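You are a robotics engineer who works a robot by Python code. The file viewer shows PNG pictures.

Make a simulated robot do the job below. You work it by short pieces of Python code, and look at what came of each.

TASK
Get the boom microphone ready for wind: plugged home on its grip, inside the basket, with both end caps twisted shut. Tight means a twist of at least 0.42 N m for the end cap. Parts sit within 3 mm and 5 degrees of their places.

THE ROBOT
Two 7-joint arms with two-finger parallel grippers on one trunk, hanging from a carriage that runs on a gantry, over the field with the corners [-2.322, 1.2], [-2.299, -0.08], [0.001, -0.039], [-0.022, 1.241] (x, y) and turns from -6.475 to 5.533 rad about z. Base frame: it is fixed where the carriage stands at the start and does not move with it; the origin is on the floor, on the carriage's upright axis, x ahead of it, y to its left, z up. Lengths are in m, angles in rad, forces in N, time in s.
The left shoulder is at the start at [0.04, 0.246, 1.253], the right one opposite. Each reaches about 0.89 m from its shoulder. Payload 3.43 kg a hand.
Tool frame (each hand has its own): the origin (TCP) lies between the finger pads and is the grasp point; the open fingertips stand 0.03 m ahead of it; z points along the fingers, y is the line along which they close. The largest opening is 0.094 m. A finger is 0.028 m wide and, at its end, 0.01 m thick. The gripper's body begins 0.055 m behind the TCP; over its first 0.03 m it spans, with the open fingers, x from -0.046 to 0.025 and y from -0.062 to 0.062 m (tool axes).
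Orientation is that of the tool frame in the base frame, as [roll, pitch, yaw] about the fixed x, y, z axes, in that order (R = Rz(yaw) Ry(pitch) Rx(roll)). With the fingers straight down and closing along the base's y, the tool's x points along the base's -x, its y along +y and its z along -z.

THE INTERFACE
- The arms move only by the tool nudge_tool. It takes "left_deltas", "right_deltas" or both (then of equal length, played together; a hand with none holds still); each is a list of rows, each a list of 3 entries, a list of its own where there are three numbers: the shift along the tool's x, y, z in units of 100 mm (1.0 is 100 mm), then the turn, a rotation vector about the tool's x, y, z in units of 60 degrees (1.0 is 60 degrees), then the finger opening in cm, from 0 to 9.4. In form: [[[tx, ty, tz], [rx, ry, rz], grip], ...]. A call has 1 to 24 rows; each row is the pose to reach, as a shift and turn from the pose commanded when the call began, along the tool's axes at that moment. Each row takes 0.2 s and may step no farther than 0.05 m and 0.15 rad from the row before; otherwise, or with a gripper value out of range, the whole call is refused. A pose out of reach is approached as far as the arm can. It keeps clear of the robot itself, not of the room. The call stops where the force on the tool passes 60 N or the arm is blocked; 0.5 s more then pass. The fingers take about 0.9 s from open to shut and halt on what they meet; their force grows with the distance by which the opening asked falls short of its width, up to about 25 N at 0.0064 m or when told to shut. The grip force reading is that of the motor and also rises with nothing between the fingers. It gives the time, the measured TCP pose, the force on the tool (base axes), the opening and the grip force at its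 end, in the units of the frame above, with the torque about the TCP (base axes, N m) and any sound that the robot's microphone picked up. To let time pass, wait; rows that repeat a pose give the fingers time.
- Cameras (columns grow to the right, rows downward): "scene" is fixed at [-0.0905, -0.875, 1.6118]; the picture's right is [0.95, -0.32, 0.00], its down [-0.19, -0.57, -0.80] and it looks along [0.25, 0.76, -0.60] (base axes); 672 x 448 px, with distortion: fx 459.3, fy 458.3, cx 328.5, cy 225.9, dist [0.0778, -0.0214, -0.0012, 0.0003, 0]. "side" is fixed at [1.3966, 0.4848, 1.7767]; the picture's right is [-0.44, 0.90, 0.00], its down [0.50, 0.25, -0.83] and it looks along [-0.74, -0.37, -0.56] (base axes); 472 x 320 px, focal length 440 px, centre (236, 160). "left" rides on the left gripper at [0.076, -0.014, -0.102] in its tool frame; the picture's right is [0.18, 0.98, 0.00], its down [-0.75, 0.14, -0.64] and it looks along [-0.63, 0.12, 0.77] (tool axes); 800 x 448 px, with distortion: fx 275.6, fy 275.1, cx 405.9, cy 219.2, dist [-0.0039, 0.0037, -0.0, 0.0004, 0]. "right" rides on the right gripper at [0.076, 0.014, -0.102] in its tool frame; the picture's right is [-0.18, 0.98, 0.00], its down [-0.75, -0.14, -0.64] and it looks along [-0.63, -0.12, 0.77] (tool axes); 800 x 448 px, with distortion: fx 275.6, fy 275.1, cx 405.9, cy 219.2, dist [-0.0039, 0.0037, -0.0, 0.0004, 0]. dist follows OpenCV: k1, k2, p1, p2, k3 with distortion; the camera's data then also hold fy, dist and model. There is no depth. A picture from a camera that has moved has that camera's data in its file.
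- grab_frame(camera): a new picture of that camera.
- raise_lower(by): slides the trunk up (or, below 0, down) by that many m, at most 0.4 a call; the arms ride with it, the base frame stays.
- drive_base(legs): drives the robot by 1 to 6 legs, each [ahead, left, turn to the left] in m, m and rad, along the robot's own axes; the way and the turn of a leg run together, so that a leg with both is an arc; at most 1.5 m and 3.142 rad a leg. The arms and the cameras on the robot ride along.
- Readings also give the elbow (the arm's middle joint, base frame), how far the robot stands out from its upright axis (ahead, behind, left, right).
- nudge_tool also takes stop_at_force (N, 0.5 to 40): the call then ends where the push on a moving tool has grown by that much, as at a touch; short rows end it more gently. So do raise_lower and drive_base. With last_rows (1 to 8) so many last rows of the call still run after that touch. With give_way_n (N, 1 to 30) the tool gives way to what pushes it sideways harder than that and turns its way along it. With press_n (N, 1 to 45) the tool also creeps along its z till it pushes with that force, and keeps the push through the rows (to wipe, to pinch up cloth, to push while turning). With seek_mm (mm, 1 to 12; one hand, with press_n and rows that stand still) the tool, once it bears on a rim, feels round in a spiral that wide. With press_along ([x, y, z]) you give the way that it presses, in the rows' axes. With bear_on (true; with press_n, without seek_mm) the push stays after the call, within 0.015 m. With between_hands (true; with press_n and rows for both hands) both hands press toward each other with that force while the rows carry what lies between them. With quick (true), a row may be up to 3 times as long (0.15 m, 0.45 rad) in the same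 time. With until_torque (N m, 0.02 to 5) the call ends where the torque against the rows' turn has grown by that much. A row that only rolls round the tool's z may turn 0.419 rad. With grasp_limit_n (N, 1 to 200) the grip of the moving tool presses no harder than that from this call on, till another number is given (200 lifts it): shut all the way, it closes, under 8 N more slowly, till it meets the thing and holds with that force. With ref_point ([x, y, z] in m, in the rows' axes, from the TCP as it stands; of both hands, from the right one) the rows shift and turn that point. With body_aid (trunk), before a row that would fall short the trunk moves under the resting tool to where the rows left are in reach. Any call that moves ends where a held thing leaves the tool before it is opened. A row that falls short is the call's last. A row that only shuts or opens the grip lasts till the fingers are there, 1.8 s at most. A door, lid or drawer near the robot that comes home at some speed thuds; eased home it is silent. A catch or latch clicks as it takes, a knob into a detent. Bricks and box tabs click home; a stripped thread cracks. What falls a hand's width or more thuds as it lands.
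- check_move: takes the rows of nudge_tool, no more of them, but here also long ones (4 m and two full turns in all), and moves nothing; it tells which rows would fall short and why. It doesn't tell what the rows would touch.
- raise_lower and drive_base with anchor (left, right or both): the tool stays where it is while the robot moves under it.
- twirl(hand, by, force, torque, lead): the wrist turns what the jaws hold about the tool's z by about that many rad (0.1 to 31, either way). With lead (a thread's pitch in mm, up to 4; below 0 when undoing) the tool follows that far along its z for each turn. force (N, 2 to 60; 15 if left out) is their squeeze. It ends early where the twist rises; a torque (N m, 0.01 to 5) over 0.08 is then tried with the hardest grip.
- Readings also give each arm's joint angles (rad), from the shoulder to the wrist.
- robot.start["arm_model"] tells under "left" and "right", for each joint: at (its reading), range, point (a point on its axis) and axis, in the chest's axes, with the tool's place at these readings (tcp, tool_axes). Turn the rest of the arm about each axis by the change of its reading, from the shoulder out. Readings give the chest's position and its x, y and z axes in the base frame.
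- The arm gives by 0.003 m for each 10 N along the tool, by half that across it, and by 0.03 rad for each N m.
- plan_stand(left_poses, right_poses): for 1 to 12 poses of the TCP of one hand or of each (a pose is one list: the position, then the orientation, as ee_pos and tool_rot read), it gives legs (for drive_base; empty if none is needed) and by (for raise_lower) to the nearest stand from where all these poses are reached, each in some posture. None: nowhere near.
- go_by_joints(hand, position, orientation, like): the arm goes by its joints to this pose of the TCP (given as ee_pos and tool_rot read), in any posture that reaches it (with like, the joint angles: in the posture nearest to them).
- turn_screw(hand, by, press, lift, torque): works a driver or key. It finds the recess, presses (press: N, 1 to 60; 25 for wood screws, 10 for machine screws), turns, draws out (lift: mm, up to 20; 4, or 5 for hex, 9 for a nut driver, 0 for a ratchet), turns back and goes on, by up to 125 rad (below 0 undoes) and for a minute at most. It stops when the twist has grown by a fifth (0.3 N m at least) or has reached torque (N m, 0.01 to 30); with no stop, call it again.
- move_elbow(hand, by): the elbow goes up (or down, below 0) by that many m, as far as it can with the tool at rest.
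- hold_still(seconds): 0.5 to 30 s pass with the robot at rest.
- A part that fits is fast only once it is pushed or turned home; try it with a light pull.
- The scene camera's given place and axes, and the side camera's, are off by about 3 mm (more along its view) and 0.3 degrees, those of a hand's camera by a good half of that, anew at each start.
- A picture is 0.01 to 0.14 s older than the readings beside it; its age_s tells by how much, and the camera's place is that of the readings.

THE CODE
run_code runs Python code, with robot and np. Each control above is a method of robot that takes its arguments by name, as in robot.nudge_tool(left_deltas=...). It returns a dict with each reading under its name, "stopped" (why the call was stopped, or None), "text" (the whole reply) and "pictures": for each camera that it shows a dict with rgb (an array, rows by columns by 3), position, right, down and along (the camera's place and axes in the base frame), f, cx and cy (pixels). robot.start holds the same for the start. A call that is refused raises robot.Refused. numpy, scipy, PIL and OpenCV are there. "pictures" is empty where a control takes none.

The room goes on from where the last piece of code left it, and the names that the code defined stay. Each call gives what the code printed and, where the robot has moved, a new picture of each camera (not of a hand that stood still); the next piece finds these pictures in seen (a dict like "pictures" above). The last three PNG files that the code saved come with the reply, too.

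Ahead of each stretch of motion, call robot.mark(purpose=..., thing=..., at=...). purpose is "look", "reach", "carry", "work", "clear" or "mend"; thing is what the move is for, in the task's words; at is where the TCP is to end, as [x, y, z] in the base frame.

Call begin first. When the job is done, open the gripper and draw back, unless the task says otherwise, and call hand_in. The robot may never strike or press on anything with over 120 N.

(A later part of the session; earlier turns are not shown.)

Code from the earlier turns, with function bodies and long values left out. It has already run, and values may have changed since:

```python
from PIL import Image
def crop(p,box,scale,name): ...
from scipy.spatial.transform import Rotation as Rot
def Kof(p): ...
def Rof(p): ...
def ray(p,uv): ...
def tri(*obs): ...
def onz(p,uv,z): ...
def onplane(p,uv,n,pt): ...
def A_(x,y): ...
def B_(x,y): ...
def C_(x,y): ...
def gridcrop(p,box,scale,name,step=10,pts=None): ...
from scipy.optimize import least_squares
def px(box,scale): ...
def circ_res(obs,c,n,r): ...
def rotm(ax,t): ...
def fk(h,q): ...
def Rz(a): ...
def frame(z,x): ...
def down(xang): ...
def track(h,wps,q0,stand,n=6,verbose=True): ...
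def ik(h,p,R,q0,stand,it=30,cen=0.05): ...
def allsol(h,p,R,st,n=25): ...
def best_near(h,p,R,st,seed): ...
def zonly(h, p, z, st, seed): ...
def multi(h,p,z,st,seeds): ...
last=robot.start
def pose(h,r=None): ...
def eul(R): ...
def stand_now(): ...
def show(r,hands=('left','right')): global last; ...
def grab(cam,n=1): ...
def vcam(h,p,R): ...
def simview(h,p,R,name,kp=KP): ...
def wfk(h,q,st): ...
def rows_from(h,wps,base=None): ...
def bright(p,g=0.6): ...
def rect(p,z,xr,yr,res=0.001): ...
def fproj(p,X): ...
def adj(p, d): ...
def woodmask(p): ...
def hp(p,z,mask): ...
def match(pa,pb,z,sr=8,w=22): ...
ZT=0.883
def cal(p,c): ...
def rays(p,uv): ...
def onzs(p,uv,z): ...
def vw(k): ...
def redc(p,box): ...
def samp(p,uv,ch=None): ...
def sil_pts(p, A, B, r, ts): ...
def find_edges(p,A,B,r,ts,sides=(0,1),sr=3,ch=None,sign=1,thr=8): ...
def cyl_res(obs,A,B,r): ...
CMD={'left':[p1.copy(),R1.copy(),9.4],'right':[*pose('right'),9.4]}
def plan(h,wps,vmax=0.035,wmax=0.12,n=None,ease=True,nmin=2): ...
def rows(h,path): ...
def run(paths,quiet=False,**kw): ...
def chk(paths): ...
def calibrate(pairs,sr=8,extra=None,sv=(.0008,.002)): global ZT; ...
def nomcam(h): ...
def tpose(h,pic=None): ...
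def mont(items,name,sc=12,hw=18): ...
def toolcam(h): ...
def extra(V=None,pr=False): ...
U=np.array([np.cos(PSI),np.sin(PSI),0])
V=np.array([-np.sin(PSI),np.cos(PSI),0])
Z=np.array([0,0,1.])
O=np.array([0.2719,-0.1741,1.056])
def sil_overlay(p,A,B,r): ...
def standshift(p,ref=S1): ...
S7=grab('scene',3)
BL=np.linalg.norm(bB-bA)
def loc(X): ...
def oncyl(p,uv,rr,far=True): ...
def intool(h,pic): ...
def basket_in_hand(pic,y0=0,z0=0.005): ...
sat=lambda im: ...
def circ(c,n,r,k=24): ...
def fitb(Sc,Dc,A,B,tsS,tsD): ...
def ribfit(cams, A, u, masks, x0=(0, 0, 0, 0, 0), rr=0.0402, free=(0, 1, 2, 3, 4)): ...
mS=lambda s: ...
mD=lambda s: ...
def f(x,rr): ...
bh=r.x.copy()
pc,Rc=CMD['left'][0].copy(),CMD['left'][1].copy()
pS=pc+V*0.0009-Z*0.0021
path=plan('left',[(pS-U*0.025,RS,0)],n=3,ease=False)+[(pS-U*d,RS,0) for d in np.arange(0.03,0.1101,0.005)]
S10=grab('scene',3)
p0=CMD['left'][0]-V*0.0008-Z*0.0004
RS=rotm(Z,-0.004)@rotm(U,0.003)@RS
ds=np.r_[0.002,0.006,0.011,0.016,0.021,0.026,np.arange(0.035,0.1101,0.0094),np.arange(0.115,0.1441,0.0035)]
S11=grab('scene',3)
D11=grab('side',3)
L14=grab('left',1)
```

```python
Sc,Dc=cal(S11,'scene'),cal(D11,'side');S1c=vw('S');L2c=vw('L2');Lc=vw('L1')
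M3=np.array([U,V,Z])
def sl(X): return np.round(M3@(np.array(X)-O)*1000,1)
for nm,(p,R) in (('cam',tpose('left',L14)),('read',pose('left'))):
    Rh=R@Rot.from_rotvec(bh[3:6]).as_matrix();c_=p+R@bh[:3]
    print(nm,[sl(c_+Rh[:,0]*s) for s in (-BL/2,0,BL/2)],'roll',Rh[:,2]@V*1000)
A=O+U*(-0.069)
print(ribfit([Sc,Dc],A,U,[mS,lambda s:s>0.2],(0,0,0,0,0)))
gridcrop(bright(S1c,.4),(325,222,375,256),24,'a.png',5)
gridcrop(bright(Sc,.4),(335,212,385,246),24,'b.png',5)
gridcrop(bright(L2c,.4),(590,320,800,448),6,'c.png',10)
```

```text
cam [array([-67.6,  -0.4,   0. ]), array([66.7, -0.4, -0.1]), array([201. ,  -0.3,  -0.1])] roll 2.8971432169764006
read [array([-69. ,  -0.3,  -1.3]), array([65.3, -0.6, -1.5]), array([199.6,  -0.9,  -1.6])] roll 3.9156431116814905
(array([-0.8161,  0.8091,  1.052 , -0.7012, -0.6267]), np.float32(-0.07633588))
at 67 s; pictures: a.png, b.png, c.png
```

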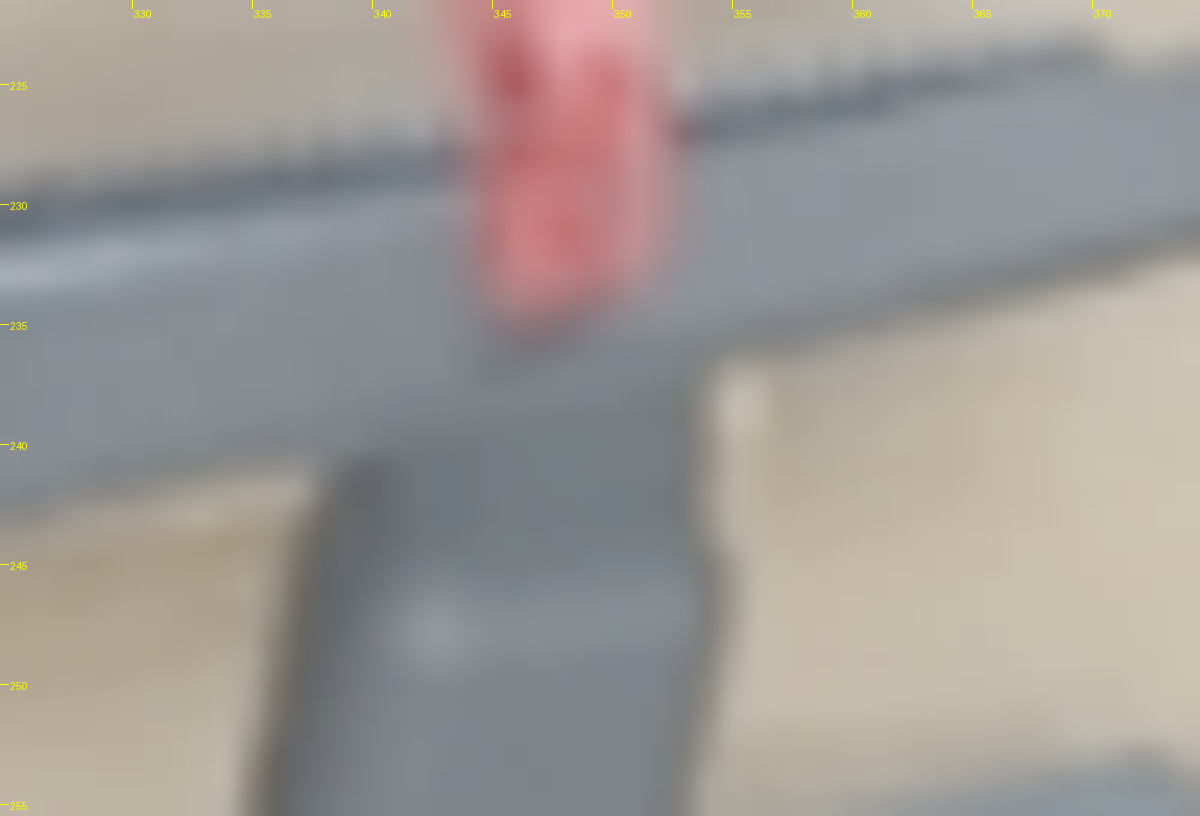

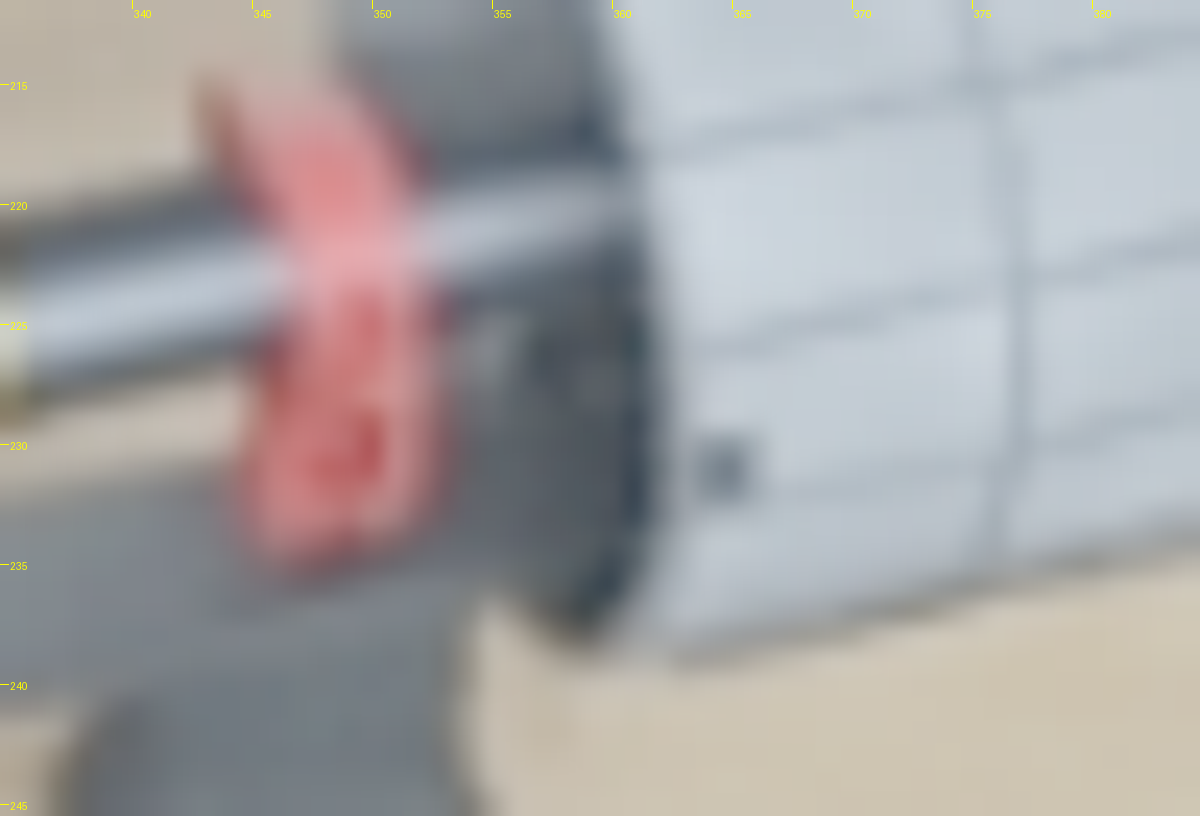

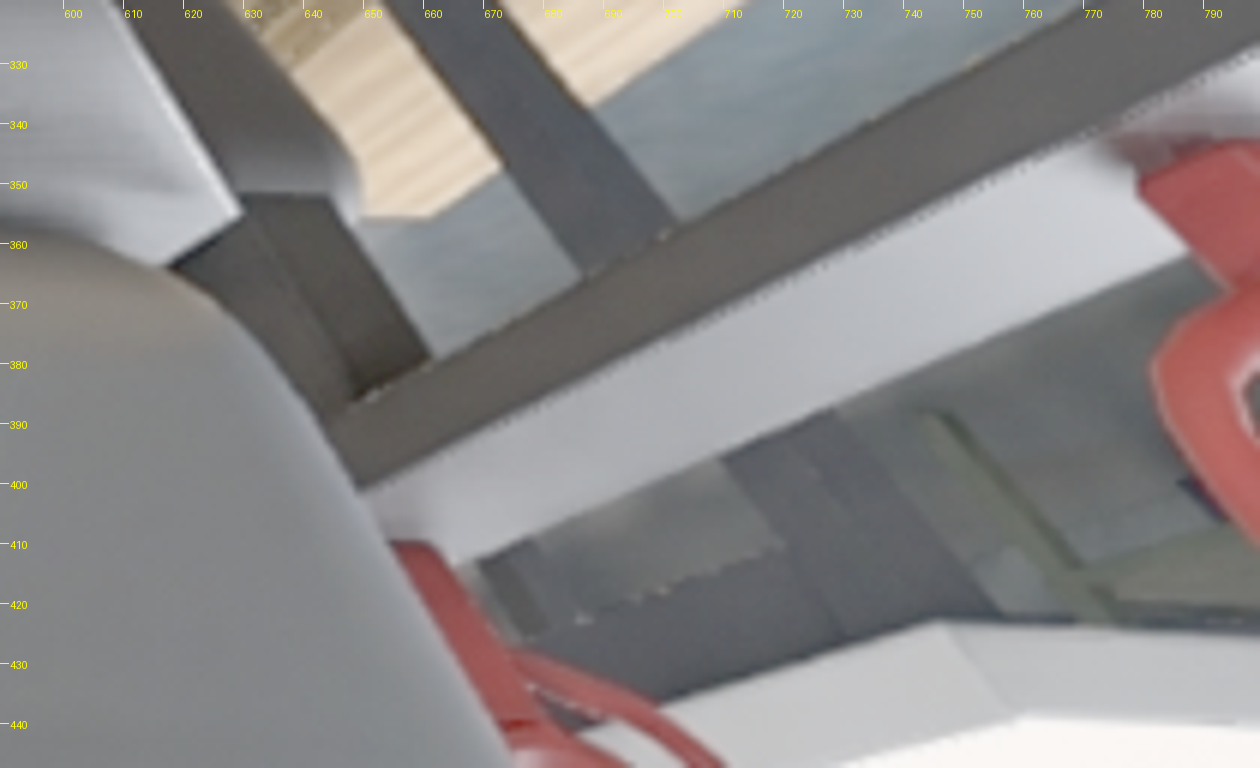

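```python
n_=px((590,320),6);s_=px((325,222),24)
print('neck front -y edge',sl(onplane(S1c,s_(705,450),V,O-V*0.005)))
print('tri neck',tri((S1c,s_(703,540)),(L2c,n_(330,200))),sl(tri((S1c,s_(703,540)),(L2c,n_(330,200)))[0]))
for uu in (-0.074,-0.076):
    print([sl(onplane(L2c,n_(*q),U,O+U*uu)) for q in [(243,198),(330,200),(355,398),(432,355)]])
for q in [(600,277),(900,105),(600,370),(900,232),(1080,5),(1130,122)]: print('rail side',q,sl(onplane(L2c,n_(*q),V,O+V*0.0115)))
for q in [(600,497),(900,378)]: print('rail far top',q,sl(onplane(L2c,n_(*q),V,O-V*0.0115)))
print('B lip',sl(onplane(Sc,px((335,212),24)(490,595),Z,O-Z*0.0385)))
```

```text
neck front -y edge [-73.4  -5.  -46.5]
tri neck (array([ 0.1982, -0.181 ,  1.0001]), [0.0003, 0.0003]) [-73.8  -5.6 -55.9]
[array([-74. ,   4.6, -55.5]), array([-74. ,  -5.3, -55.7]), array([-74. ,   5.8, -36. ]), array([-74. ,  -5.4, -40.3])]
[array([-76. ,   2.7, -56.5]), array([-76. ,  -7.3, -56.7]), array([-76. ,   3.9, -36.7]), array([-76. ,  -7.4, -41.1])]
rail side (600, 277) [-37.5  11.5 -32.8]
rail side (900, 105) [ -8.5  11.5 -33. ]
rail side (600, 370) [-43.1  11.5 -27.6]
rail side (900, 232) [-15.1  11.5 -27. ]
rail side (1080, 5) [  5.3  11.5 -33.1]
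rail side (1130, 122) [  1.8  11.5 -26.9]
rail far top (600, 497) [-72.6 -11.5 -27.7]
rail far top (900, 378) [-40.5 -11.5 -27. ]
B lip [-70.4  -2.7 -38.5]
at 67 s; pictures: none, as the robot has not moved
```

```python
CMD['left']=[p0-U*0.0135,RS,0]
p0=CMD['left'][0]+Z*0.0003
robot.mark(purpose='carry',thing='basket',at=(p0-U*0.115).tolist())
ds=np.r_[np.arange(0.002,0.0181,0.002),np.arange(0.021,0.064,0.003)]
print(len(ds))
r=run({'left':[(p0-U*d,RS,0) for d in ds]},stop_at_force=8)
S11=grab('scene',3);D11=grab('side',3);L14=grab('left',1)
gridcrop(bright(S11,.7),(280,175,445,265),8,'a.png');print(standshift(S11)[:3],tpose('left',L14)[0])
```

```text
24
t 72.0 stopped None
left pos [0.2751, -0.1732, 1.0492] rot [-3.139, -0.008, 0.024] F [1.1, -0.7, 2.8] T [0.06, -0.11, -0.01] gap 0.0835 24.7 q [1.546, 0.904, -1.876, 1.902, -1.274, -0.12, 0.993]
  > left joints allow a turn about the tool's z of: [4.014, -1.92]
chest [-0.0091, 0.2544, 1.4192] [-0.0081, 0.2532, -1.557]
left meas-cmd mm [-0.7  1.3 -0.4] mrad [-4.2 -6.8 -3. ]
[[0.0, 0.0, 1.0], [0.0, 0.0, 1.0], [0.0, 0.0, 1.0]] [ 0.2752 -0.1725  1.049 ]
at 72 s; pictures: scene, left, side, a.png
```

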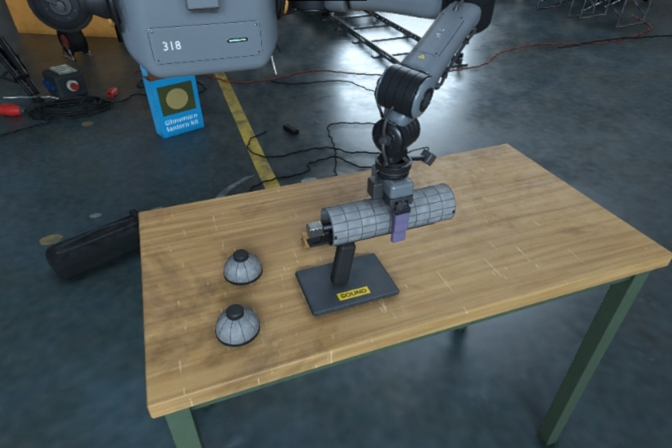

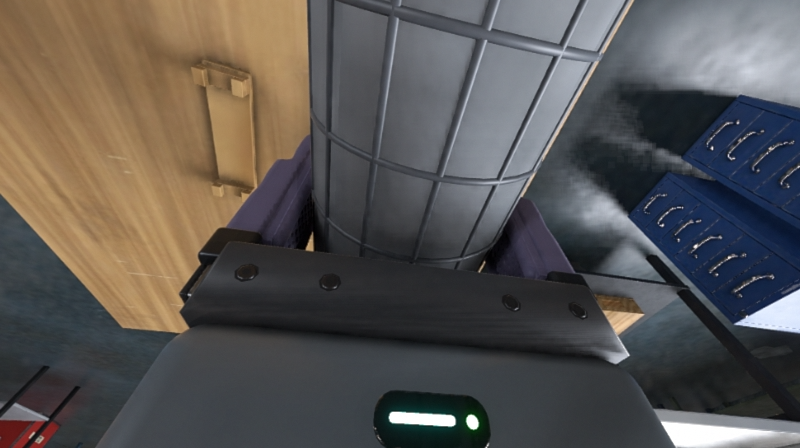

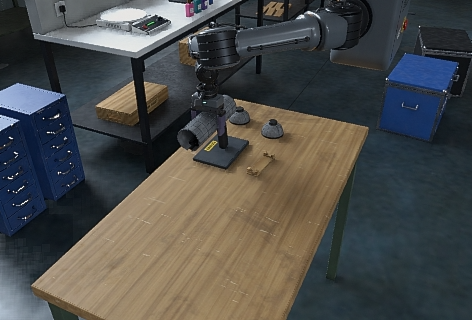

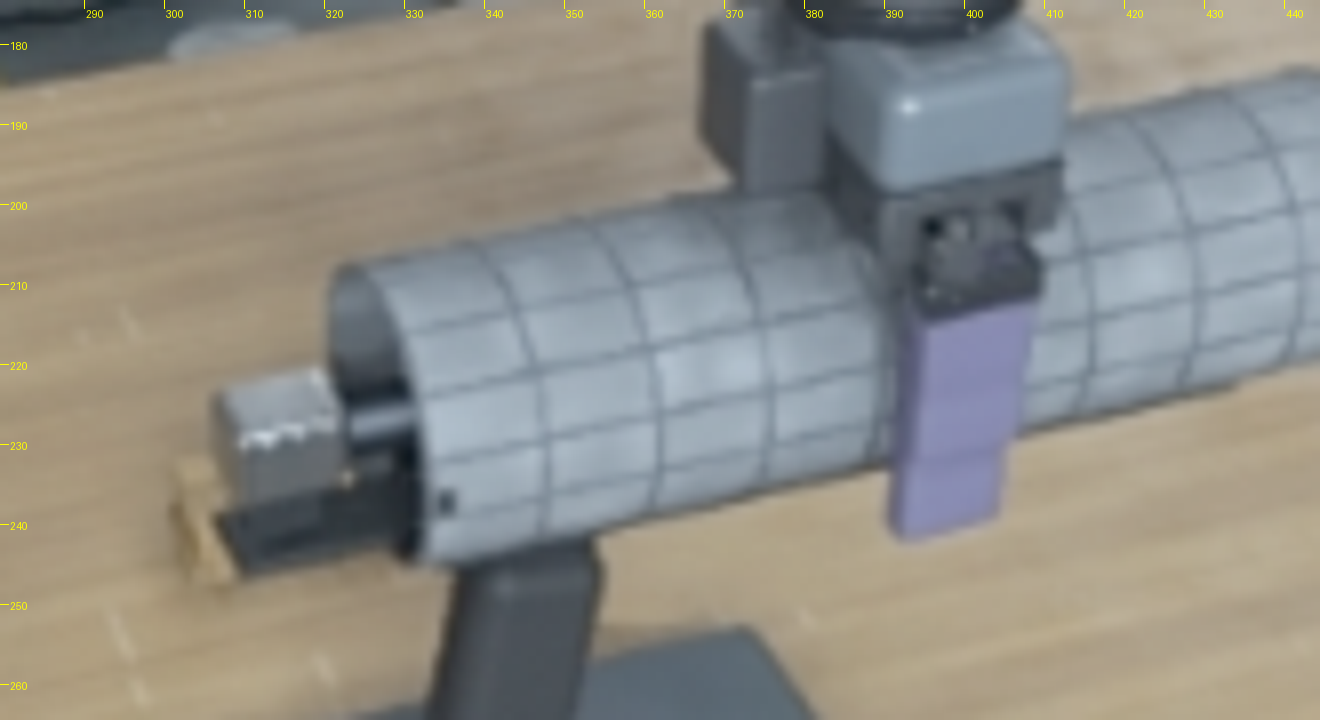

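```python
p0=CMD['left'][0]+Z*0.0009
robot.mark(purpose='carry',thing='basket',at=(p0-U*0.056).tolist())
ds=np.r_[np.arange(0.003,0.0421,0.00325),np.arange(0.0445,0.0696,0.0025)]
print(len(ds))
r=run({'left':[(p0-U*d,RS,0) for d in ds]},stop_at_force=8)
S11=grab('scene',3);D11=grab('side',3);L14=grab('left',1)
gridcrop(bright(S11,.7),(280,175,445,265),8,'a.png');print(standshift(S11)[:3],tpose('left',L14)[0])
```

```text
24
t 76.5 stopped stopped in row 20 (left hand): the force on the tool changed by as much as was asked; the commanded pose now lies on the row's line, as far along as the tool got
left pos [0.2187, -0.1752, 1.0499] rot [-3.137, -0.008, 0.024] F [0.5, -0.7, -1.6] T [-0.02, -0.06, -0.01] gap 0.0835 25.3 q [1.515, 0.764, -1.845, 1.888, -1.293, -0.134, 1.122]
  > left joints allow a turn about the tool's z of: [4.189, -1.92]
  > stopped in row 20 (left hand): the force on the tool changed by as much as was asked; the commanded pose now lies on the row's line, as far along as the tool got
chest [-0.009, 0.2535, 1.4253] [-0.0081, 0.2532, -1.557]
left meas-cmd mm [12.4  0.4 -0.6] mrad [-2.2 -6.8 -3. ]
[[0.0, 0.0, 1.0], [0.0, 0.125, 0.99], [0.0, 0.0, 1.0]] [ 0.2202 -0.1752  1.0517]
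at 77 s; pictures: scene, left, side, a.png
```

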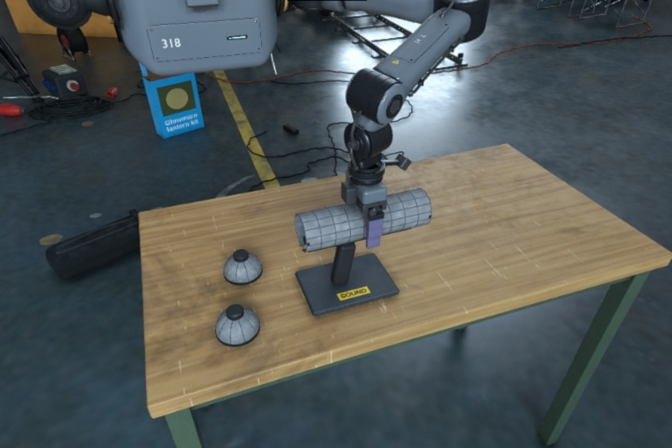

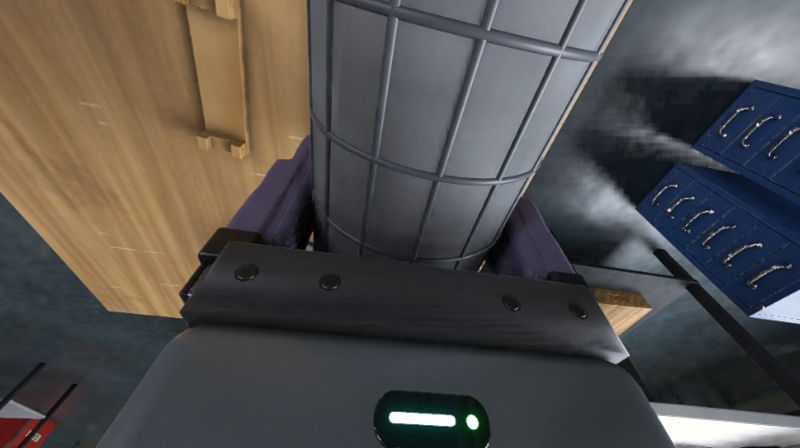

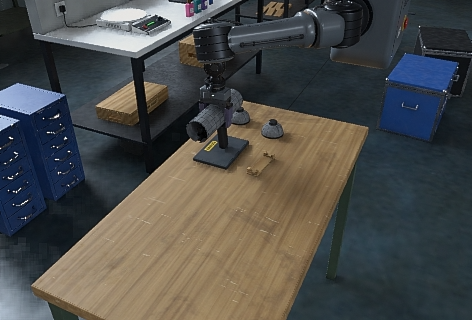

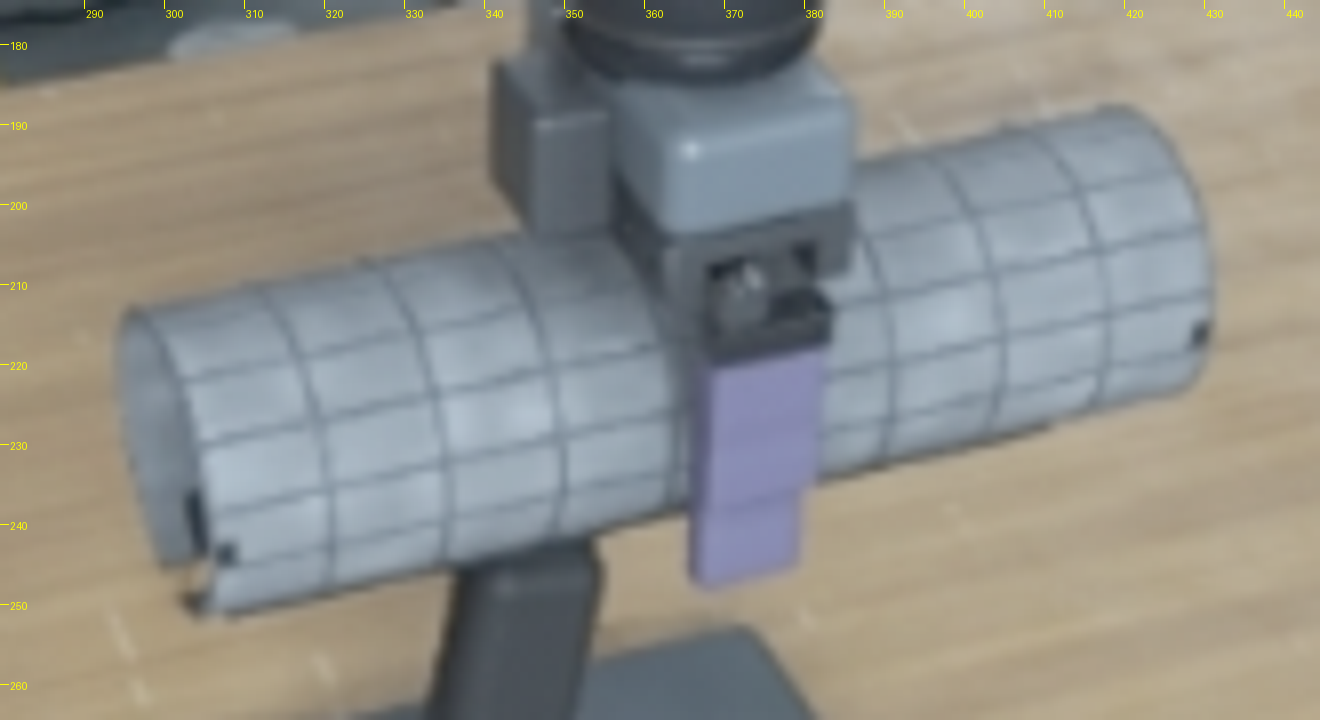

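```python
CMD['left']=[p0-U*0.0565,RS,0]
p0=CMD['left'][0].copy()
robot.mark(purpose='work',thing='basket',at=(p0-U*0.002).tolist())
r=run({'left':[(p0-U*d,RS,0) for d in np.arange(0.0015,0.0106,0.0015)]},stop_at_force=14)
S12=grab('scene',3);D12=grab('side',3);L15=grab('left',1)
print(standshift(S12)[:3],tpose('left',L15)[0])
Image.fromarray(np.vstack([bright(q,.7)['rgb'][200:265,285:435] for q in (S11,S12)])).resize((1200,1040),Image.BICUBIC).save('a.png')
```

```text
t 78.4 stopped stopped in row 7 (left hand): the force on the tool changed by as much as was asked; the commanded pose now lies on the row's line, as far along as the tool got
left pos [0.2181, -0.1767, 1.0497] rot [-3.137, -0.01, 0.024] F [3.1, 0.3, -0.6] T [0.03, -0.05, 0.0] gap 0.0835 25.5 q [1.538, 0.749, -1.895, 1.885, -1.257, -0.127, 1.129]
  > left joints allow a turn about the tool's z of: [4.189, -1.92]
  > stopped in row 7 (left hand): the force on the tool changed by as much as was asked; the commanded pose now lies on the row's line, as far along as the tool got
chest [-0.0093, 0.2542, 1.4282] [-0.0082, 0.2532, -1.557]
left meas-cmd mm [ 9.3 -1.1 -0.8] mrad [-2.2 -8.8 -3. ]
[[-0.5, 0.125, 0.99], [-0.5, 0.25, 0.99], [-0.375, 0.125, 1.0]] [ 0.2202 -0.1755  1.0504]
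at 78 s; pictures: scene, side, a.png
```

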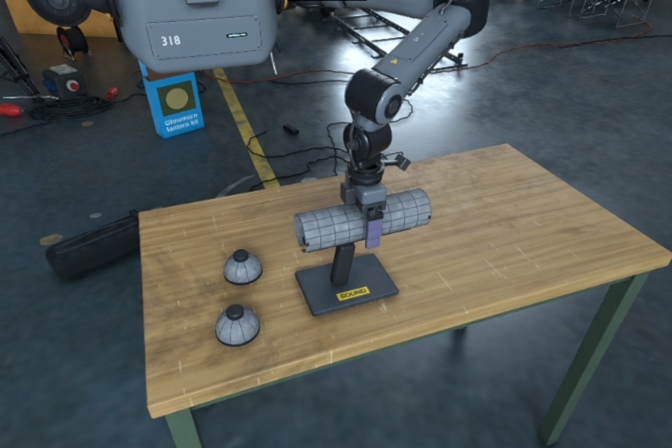

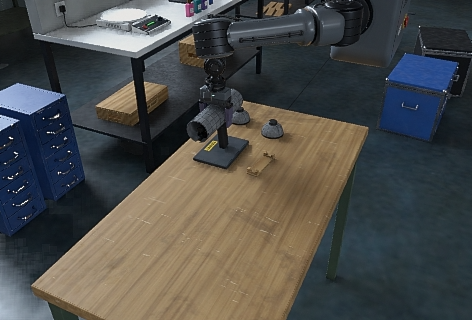

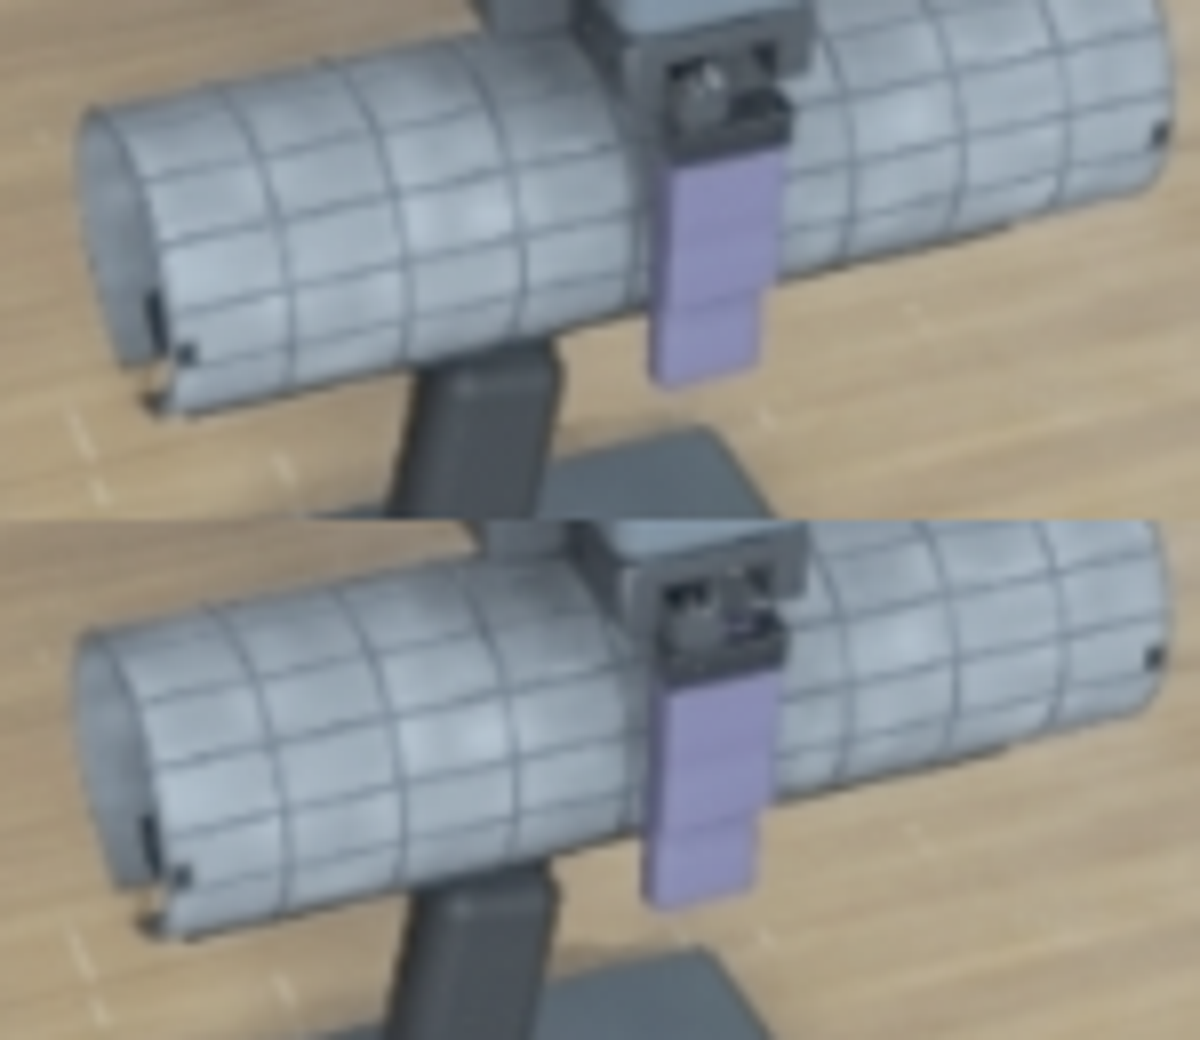

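```python
S7c=cal(S7,'scene');b_=px((295,195),9)
print('rail rear -y bottom',sl(onplane(S7c,b_(138,470),V,O-V*0.0115)),'rear +y top',sl(onplane(S7c,b_(108,400),Z,O-Z*0.028)))
print('socket rear',sl([0.1014,-0.1874,1.0674]),'mic front',sl(onplane(S7c,b_(1103,128),V,O-V*0.004)))
Sc,Dc=cal(S12,'scene'),cal(D12,'side')
A=O+U*(-0.187);print(ribfit([Sc,Dc],A,U,[mS,lambda s:s>0.19],(0,0,0,0,0)))
R1c=vw('R1');Lc=vw('L1')
gridcrop(bright(R1c,.6),(540,30,615,105),14,'a.png')
gridcrop(bright(vw('S'),.6),(205,240,275,355),10,'b.png')
gridcrop(bright(vw('D'),.6),(220,98,290,145),16,'c.png')
```

```text
rail rear -y bottom [-171.5  -11.5  -31.5] rear +y top [-171.5   10.4  -28. ]
socket rear [-170.7  -10.5   11.4] mic front [68.8 -4.  -0.7]
(array([-1.7073,  1.2207,  1.1389, -0.2621, -1.5374]), np.float32(-0.06836742))
at 78 s; pictures: a.png, b.png, c.png
```

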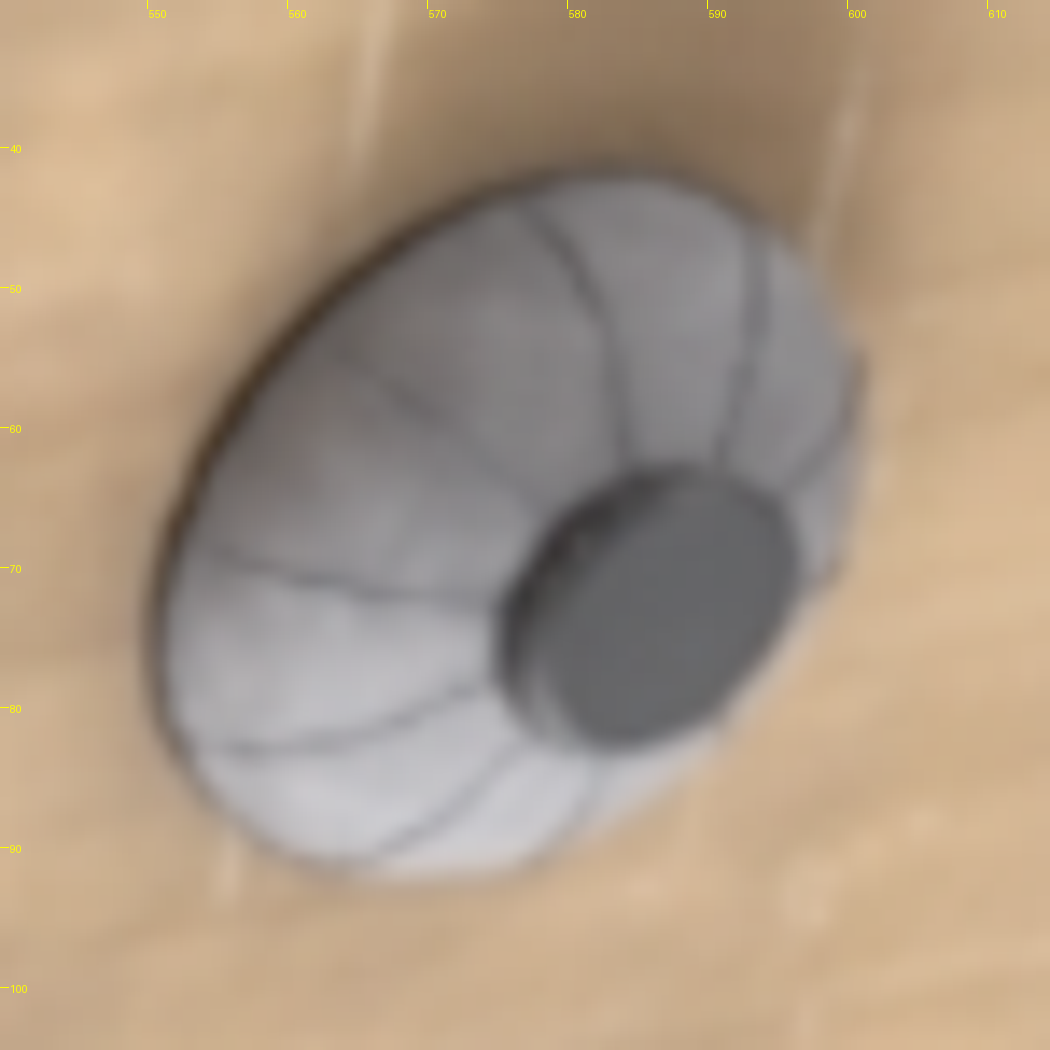

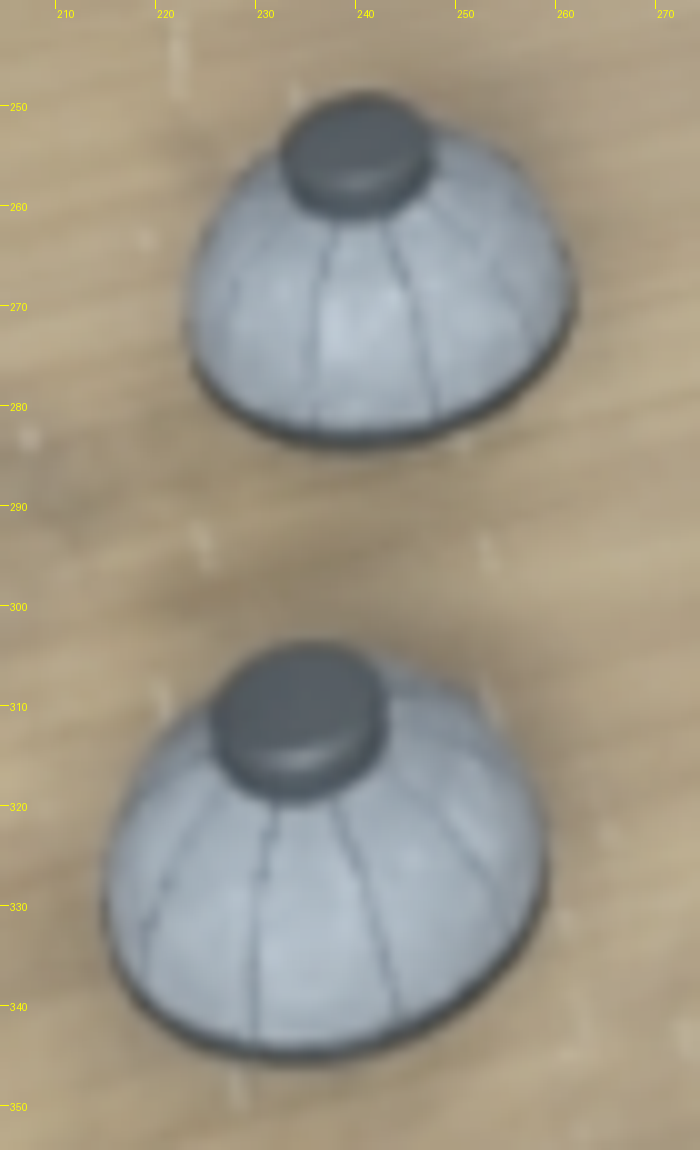

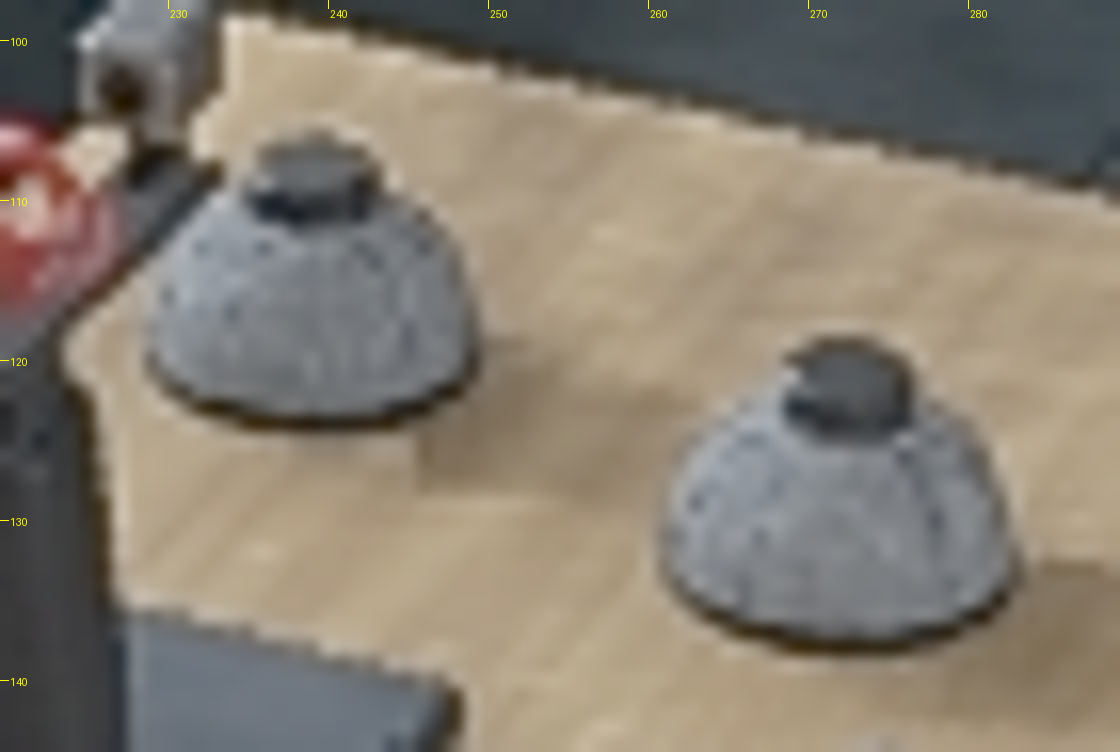

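```python
a=px((540,30),14);b=px((205,240),10);c=px((220,98),16);c1=px((260,0),6)
Sc,Dc=vw('S'),vw('D')
base1=[(R1c,a(*q)) for q in [(142,640),(175,480),(250,350),(370,240),(500,175)]]+[(Sc,b(*q)) for q in [(108,960),(160,1030),(300,1068),(440,1030),(530,940)]]+[(Dc,c(*q)) for q in [(160,390),(230,422),(310,433),(400,420),(465,390)]]
base2=[(Sc,b(*q)) for q in [(195,385),(250,432),(360,453),(480,422),(560,355)]]+[(Dc,c(*q)) for q in [(680,600),(750,645),(840,658),(930,643),(1005,605)]]+[(Lc,c1(*q)) for q in [(352,945),(420,945),(490,972),(545,1020)]]
top1=[(R1c,a(*q)) for q in [(805,555),(775,650),(700,730),(625,757)]]+[(Sc,b(*q)) for q in [(225,680),(265,650),(320,640),(370,662)]]+[(Dc,c(*q)) for q in [(262,148),(315,131),(365,148)]]
top2=[(Sc,b(*q)) for q in [(290,125),(325,98),(370,89),(415,108)]]+[(Dc,c(*q)) for q in [(800,350),(848,335),(895,352)]]+[(Lc,c1(*q)) for q in [(335,1160),(360,1187),(405,1200),(437,1185)]]
bot1=[(R1c,a(*q)) for q in [(495,630),(530,535),(600,475),(670,462)]]+[(Sc,b(*q)) for q in [(222,770),(260,798),(310,803),(365,772)]]+[(Dc,c(*q)) for q in [(262,212),(312,225),(365,212)]]
bot2=[(Sc,b(*q)) for q in [(292,195),(325,217),(370,220),(415,198)]]+[(Dc,c(*q)) for q in [(797,425),(848,440),(900,425)]]+[(Lc,c1(*q)) for q in [(345,1120),(385,1110),(425,1125)]]
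def f(x):
    c_1=x[0:2];c_2=x[2:4];out=[]
    for cc,bs,tp,bt in ((c_1,base1,top1,bot1),(c_2,base2,top2,bot2)):
        out+=list(circ_res(bs,np.r_[cc,ZT+.0005],Z,x[4]))+list(circ_res(tp,np.r_[cc,x[6]],Z,x[5]))+list(circ_res(bt,np.r_[cc,x[7]],Z,x[5]))
    return np.array(out)
r=least_squares(f,[-0.066,-0.225,-0.027,-0.058,0.044,0.016,0.937,0.927],x_scale=.001);print(r.x,np.round(r.fun,1));capfit=r.x.copy()
print('heights',r.x[6]-ZT,r.x[7]-ZT)
```

```text
[-0.0669 -0.2231 -0.0266 -0.0578  0.0443  0.0167  0.9369  0.9267] [0.1 0.  0.2 0.1 0.2 0.2 0.  0.1 0.1 0.1 0.  0.3 0.3 0.4 0.2 0.5 0.2 0.3 0.1 0.4 0.3 0.2 0.2 0.  0.3 0.1 0.3 0.5 0.6 0.  0.1 0.  0.3 0.1 0.3 0.4 0.4 0.3 0.
 0.2 0.3 0.1 0.2 0.1 0.1 0.4 0.1 0.1 0.2 0.  0.1 0.2 0.1 0.2 0.3 0.1 0.2 0.2 0.3 0.1 0.2 0.  0.3 0.2 0.  0.2 0.2 0.1 0.3 0.1 0.3 0.2]
heights 0.056139859984039586 0.04591902332799769
at 78 s; pictures: none, as the robot has not moved
```

```python
st=stand_now();print(st)
O2=O-U*0.0011+Z*0.0003
rearE=O+U*(-0.1885)+Z*0.0003;frontE=rearE+U*BL
cap1=np.r_[capfit[:2],0.9267];cap2=np.r_[capfit[2:4],0.9267]
def axial(sign,ang):
    # tool z along sign*U; camera direction ang (deg) clockwise from the top, seen from the hand
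    z=U*sign;return rotm(z,np.radians(ang))@frame(z,Z)
for xa in (0,30,60,90):
    print('xa',xa)
    for q,m,el in allsol('right',cap1+Z*0.031,down(xa),st,20): print('   cap',np.round(q,2),round(m,2),np.round(el,2))
for ang in (0,-30):
    for q,m,el in allsol('right',rearE-U*0.075,axial(1,ang),st,20): print('   rear',ang,np.round(q,2),round(m,2),np.round(el,2))
for xa in (0,30,60):
    for q,m,el in allsol('right',(-0.17,-0.20,1.15),down(xa),st,20): print('   mid',xa,np.round(q,2),round(m,2),np.round(el,2))
print(last['right_joint angles'])
```

```text
(-0.0093, 0.2542, -1.557, 1.4282)
xa 0
   cap [ 1.43  0.2  -2.05  1.4  -1.05 -0.05 -1.91] 0.42 [-0.29 -0.12  1.37]
   cap [ 0.25 -0.06 -0.49  1.51  0.33 -1.77  1.75] 0.23 [-0.22  0.1   1.11]
xa 30
   cap [ 1.46  0.19 -2.09  1.41 -1.02 -0.03 -2.41] 0.45 [-0.29 -0.12  1.37]
   cap [ 0.23 -0.09 -0.4   1.52  0.06 -1.77  1.42] 0.24 [-0.21  0.11  1.11]
   cap [ 0.29 -0.04 -0.57  1.48  0.6  -1.79  1.04] 0.22 [-0.22  0.09  1.11]
xa 60
   cap [ 0.28 -0.04 -0.56  1.49  0.57 -1.78  0.53] 0.22 [-0.22  0.09  1.11]
   cap [ 1.57  0.11 -2.3   1.44 -0.85  0.09 -2.81] 0.19 [-0.27 -0.13  1.41]
xa 90
   cap [ 1.33  0.25 -1.87  1.37 -1.17 -0.16  2.71] 0.29 [-0.3  -0.11  1.34]
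   cap [ 0.28 -0.04 -0.56  1.49  0.57 -1.78  0.01] 0.22 [-0.22  0.09  1.11]
   rear 0 [ 0.97  0.65 -1.84  1.53  0.28  0.69 -2.16] 0.72 [-0.43 -0.02  1.26]
   rear 0 [ 0.65  0.65 -1.29  1.53 -0.3   0.69 -2.5 ] 0.5 [-0.43  0.03  1.21]
   rear -30 [ 1.07  0.62 -2.03  1.52  0.47  0.66 -2.57] 0.43 [-0.42 -0.04  1.28]
   rear -30 [ 0.31  0.36 -0.52  1.41 -1.11  0.44  2.78] 0.23 [-0.36  0.08  1.13]
   mid 0 [ 1.99  0.54 -2.16  1.94 -1.1   0.2  -1.78] 0.36 [-0.4  -0.08  1.54]
   mid 30 [ 1.99  0.53 -2.17  1.94 -1.1   0.2  -2.3 ] 0.37 [-0.4  -0.08  1.54]
[-0.077, 2.309, 0.379, 2.051, -1.391, 0.759, 2.299]
at 78 s; pictures: none, as the robot has not moved
```

```python
pmid=np.array([-0.16,-0.205,1.13]);Rmid=down(15)
qn=ik('right',pmid,Rmid,[1.99,0.54,-2.16,1.94,-1.1,0.2,-2.0],st,it=40,cen=0.3)[0]
robot.mark(purpose='reach',thing='end cap',at=pmid.tolist())
try:
    show(robot.go_by_joints(hand='right',position=pmid.tolist(),orientation=eul(Rmid),like=qn.tolist()))
    CMD['right']=[pmid.copy(),Rmid,9.4]
except robot.Refused as e: print('refused',e)
```

```text
refused it found no way there; nothing moved
at 78 s; pictures: scene, side
```

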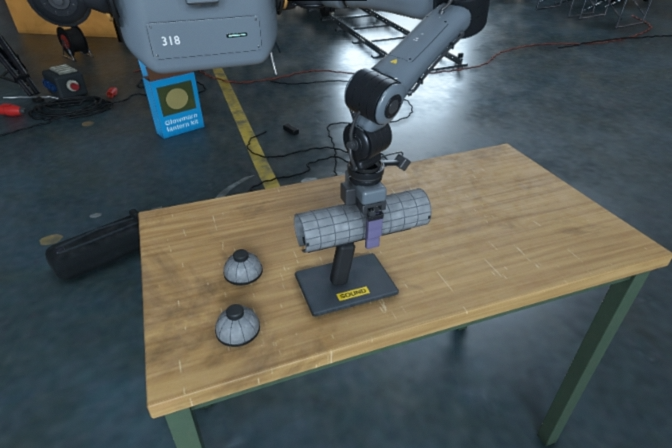

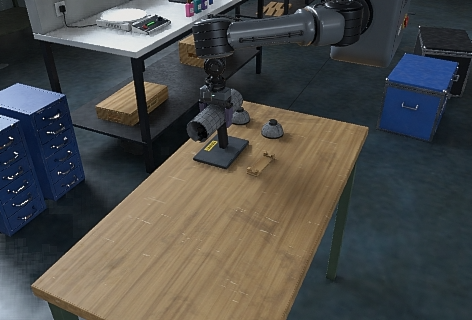

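```python
q0=np.array(last['right_joint angles']);x0=wfk('right',q0,st)[0]
def dev(q,p):
    d=[];zs=[]
    for s in np.linspace(0,1,15):
        x,R,pts=wfk('right',q0+(q-q0)*s,st);t=np.clip((x-x0)@(p-x0)/((p-x0)@(p-x0)),0,1);d.append(np.linalg.norm(x-x0-t*(p-x0)));zs.append(x[2])
    return round(max(d),2),round(min(zs)-min(x0[2],p[2]),2)
for p in [(-0.16,-0.205,1.13),(-0.2,-0.2,1.05),(-0.3,-0.18,1.05)]:
  for xa in (15,90):
    for q,m,el in allsol('right',p,down(xa),st,16): print(p,xa,np.round(q,2),round(m,2),np.round(el,2),dev(q,np.array(p)))
CMD['right']=[*tpose('right'),9.4]
for xa in (15,90,150):
    print(robot.check_move(right_deltas=rows('right',[(pmid,down(xa),9.4),(cap1+Z*0.031,down(xa),9.4)]))['text'])
```

```text
(-0.16, -0.205, 1.13) 15 [ 1.93  0.5  -2.16  1.9  -1.09  0.17 -2.05] 0.38 [-0.39 -0.09  1.52] (np.float64(0.12), np.float64(-0.0))
(-0.16, -0.205, 1.13) 90 [ 1.83  0.55 -2.02  1.88 -1.21  0.12  2.89] 0.11 [-0.4  -0.09  1.49] (np.float64(0.13), np.float64(-0.0))
(-0.2, -0.2, 1.05) 15 [ 1.71  0.61 -2.12  1.84 -1.08 -0.01 -2.2 ] 0.38 [-0.42 -0.08  1.45] (np.float64(0.13), np.float64(0.0))
(-0.2, -0.2, 1.05) 90 [ 1.64  0.64 -2.03  1.83 -1.16 -0.05  2.75] 0.26 [-0.43 -0.08  1.43] (np.float64(0.14), np.float64(0.0))
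(-0.3, -0.18, 1.05) 15 [ 1.7   0.91 -2.12  1.91 -1.12 -0.07 -2.42] 0.34 [-0.5  -0.02  1.44] (np.float64(0.13), np.float64(0.0))
(-0.3, -0.18, 1.05) 15 [-1.11  2.47  0.5   1.95 -0.73  0.08 -2.27] 0.04 [-0.45 -0.05  1.53] (np.float64(0.05), np.float64(0.0))
(-0.3, -0.18, 1.05) 90 [ 1.67  0.92 -2.08  1.91 -1.15 -0.08  2.54] 0.32 [-0.5  -0.02  1.44] (np.float64(0.13), np.float64(-0.0))
(-0.3, -0.18, 1.05) 90 [-1.13  2.46  0.52  1.95 -0.76  0.07  2.69] 0.03 [-0.45 -0.05  1.52] (np.float64(0.05), np.float64(-0.0))
right hand would fall short: row 1, 2 (row 1: joint 5, 7 at its end (1 is at the shoulder); short by 0.251 m and 0.908 rad; another posture of the arm reaches the last pose; with body_aid the robot looks for a place from which the rows are in reach)
right hand would fall short: row 1, 2 (row 1: joint 1, 2 at its end (1 is at the shoulder); short by 0.033 m and 0.0 rad; another posture of the arm reaches the last pose; with body_aid the robot looks for a place from which the rows are in reach)
right hand would fall short: row 1, 2 (row 1: joint 1, 2 at its end (1 is at the shoulder); short by 0.033 m and 0.087 rad; another posture of the arm reaches the last pose; with body_aid the robot looks for a place from which the rows are in reach)
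at 78 s; pictures: scene, side
```

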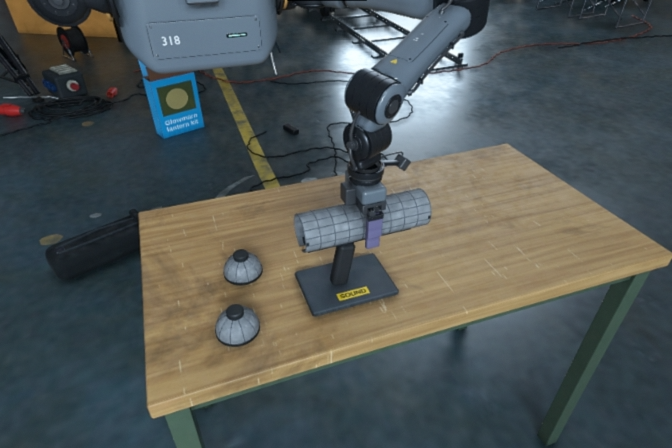

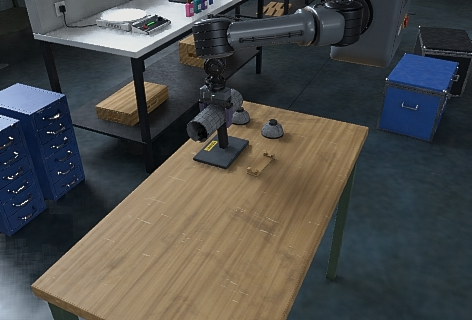

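```python
done=False
for p,xa in [((-0.2,-0.2,1.10),10),((-0.25,-0.19,1.14),10),((-0.2,-0.2,1.10),-20),((-0.28,-0.2,1.2),0),((-0.3,-0.18,1.08),0),((-0.22,-0.2,1.15),-50)]:
    pmid=np.array(p);Rmid=down(xa)
    qn,e_,m_,_=ik('right',pmid,Rmid,[1.9,0.6,-2.16,1.94,-1.1,0.2,-1.8+np.radians(-xa)],st,it=40,cen=0.3)
    robot.mark(purpose='reach',thing='end cap',at=pmid.tolist())
    try:
        show(robot.go_by_joints(hand='right',position=pmid.tolist(),orientation=eul(Rmid),like=qn.tolist()))
        CMD['right']=[pmid.copy(),Rmid,9.4];done=True;print('went',p,xa);break
    except robot.Refused as e: print('refused',p,xa,np.round(qn,2),e)
```

```text
refused (-0.2, -0.2, 1.1) 10 [ 1.85  0.62 -2.15  1.91 -1.11  0.08 -2.06] it found no way there; nothing moved
t 84.0 stopped None
left pos [0.2181, -0.1766, 1.0502] rot [-3.137, -0.003, 0.024] F [3.3, 1.1, -0.1] T [0.06, -0.07, -0.01] gap 0.0835 24.8 q [1.539, 0.75, -1.901, 1.883, -1.246, -0.127, 1.126]
right pos [-0.2494, -0.1892, 1.1392] rot [3.141, 0.0, 0.171] F [0.7, -0.5, 0.3] T [0.03, 0.01, 0.04] gap 0.0937 0.0 q [1.93, 0.789, -2.131, 1.993, -1.199, 0.11, -2.143]
chest [-0.0094, 0.2536, 1.4325] [-0.0081, 0.2532, -1.557]
went (-0.25, -0.19, 1.14) 10
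at 84 s; pictures: scene, right, side
```

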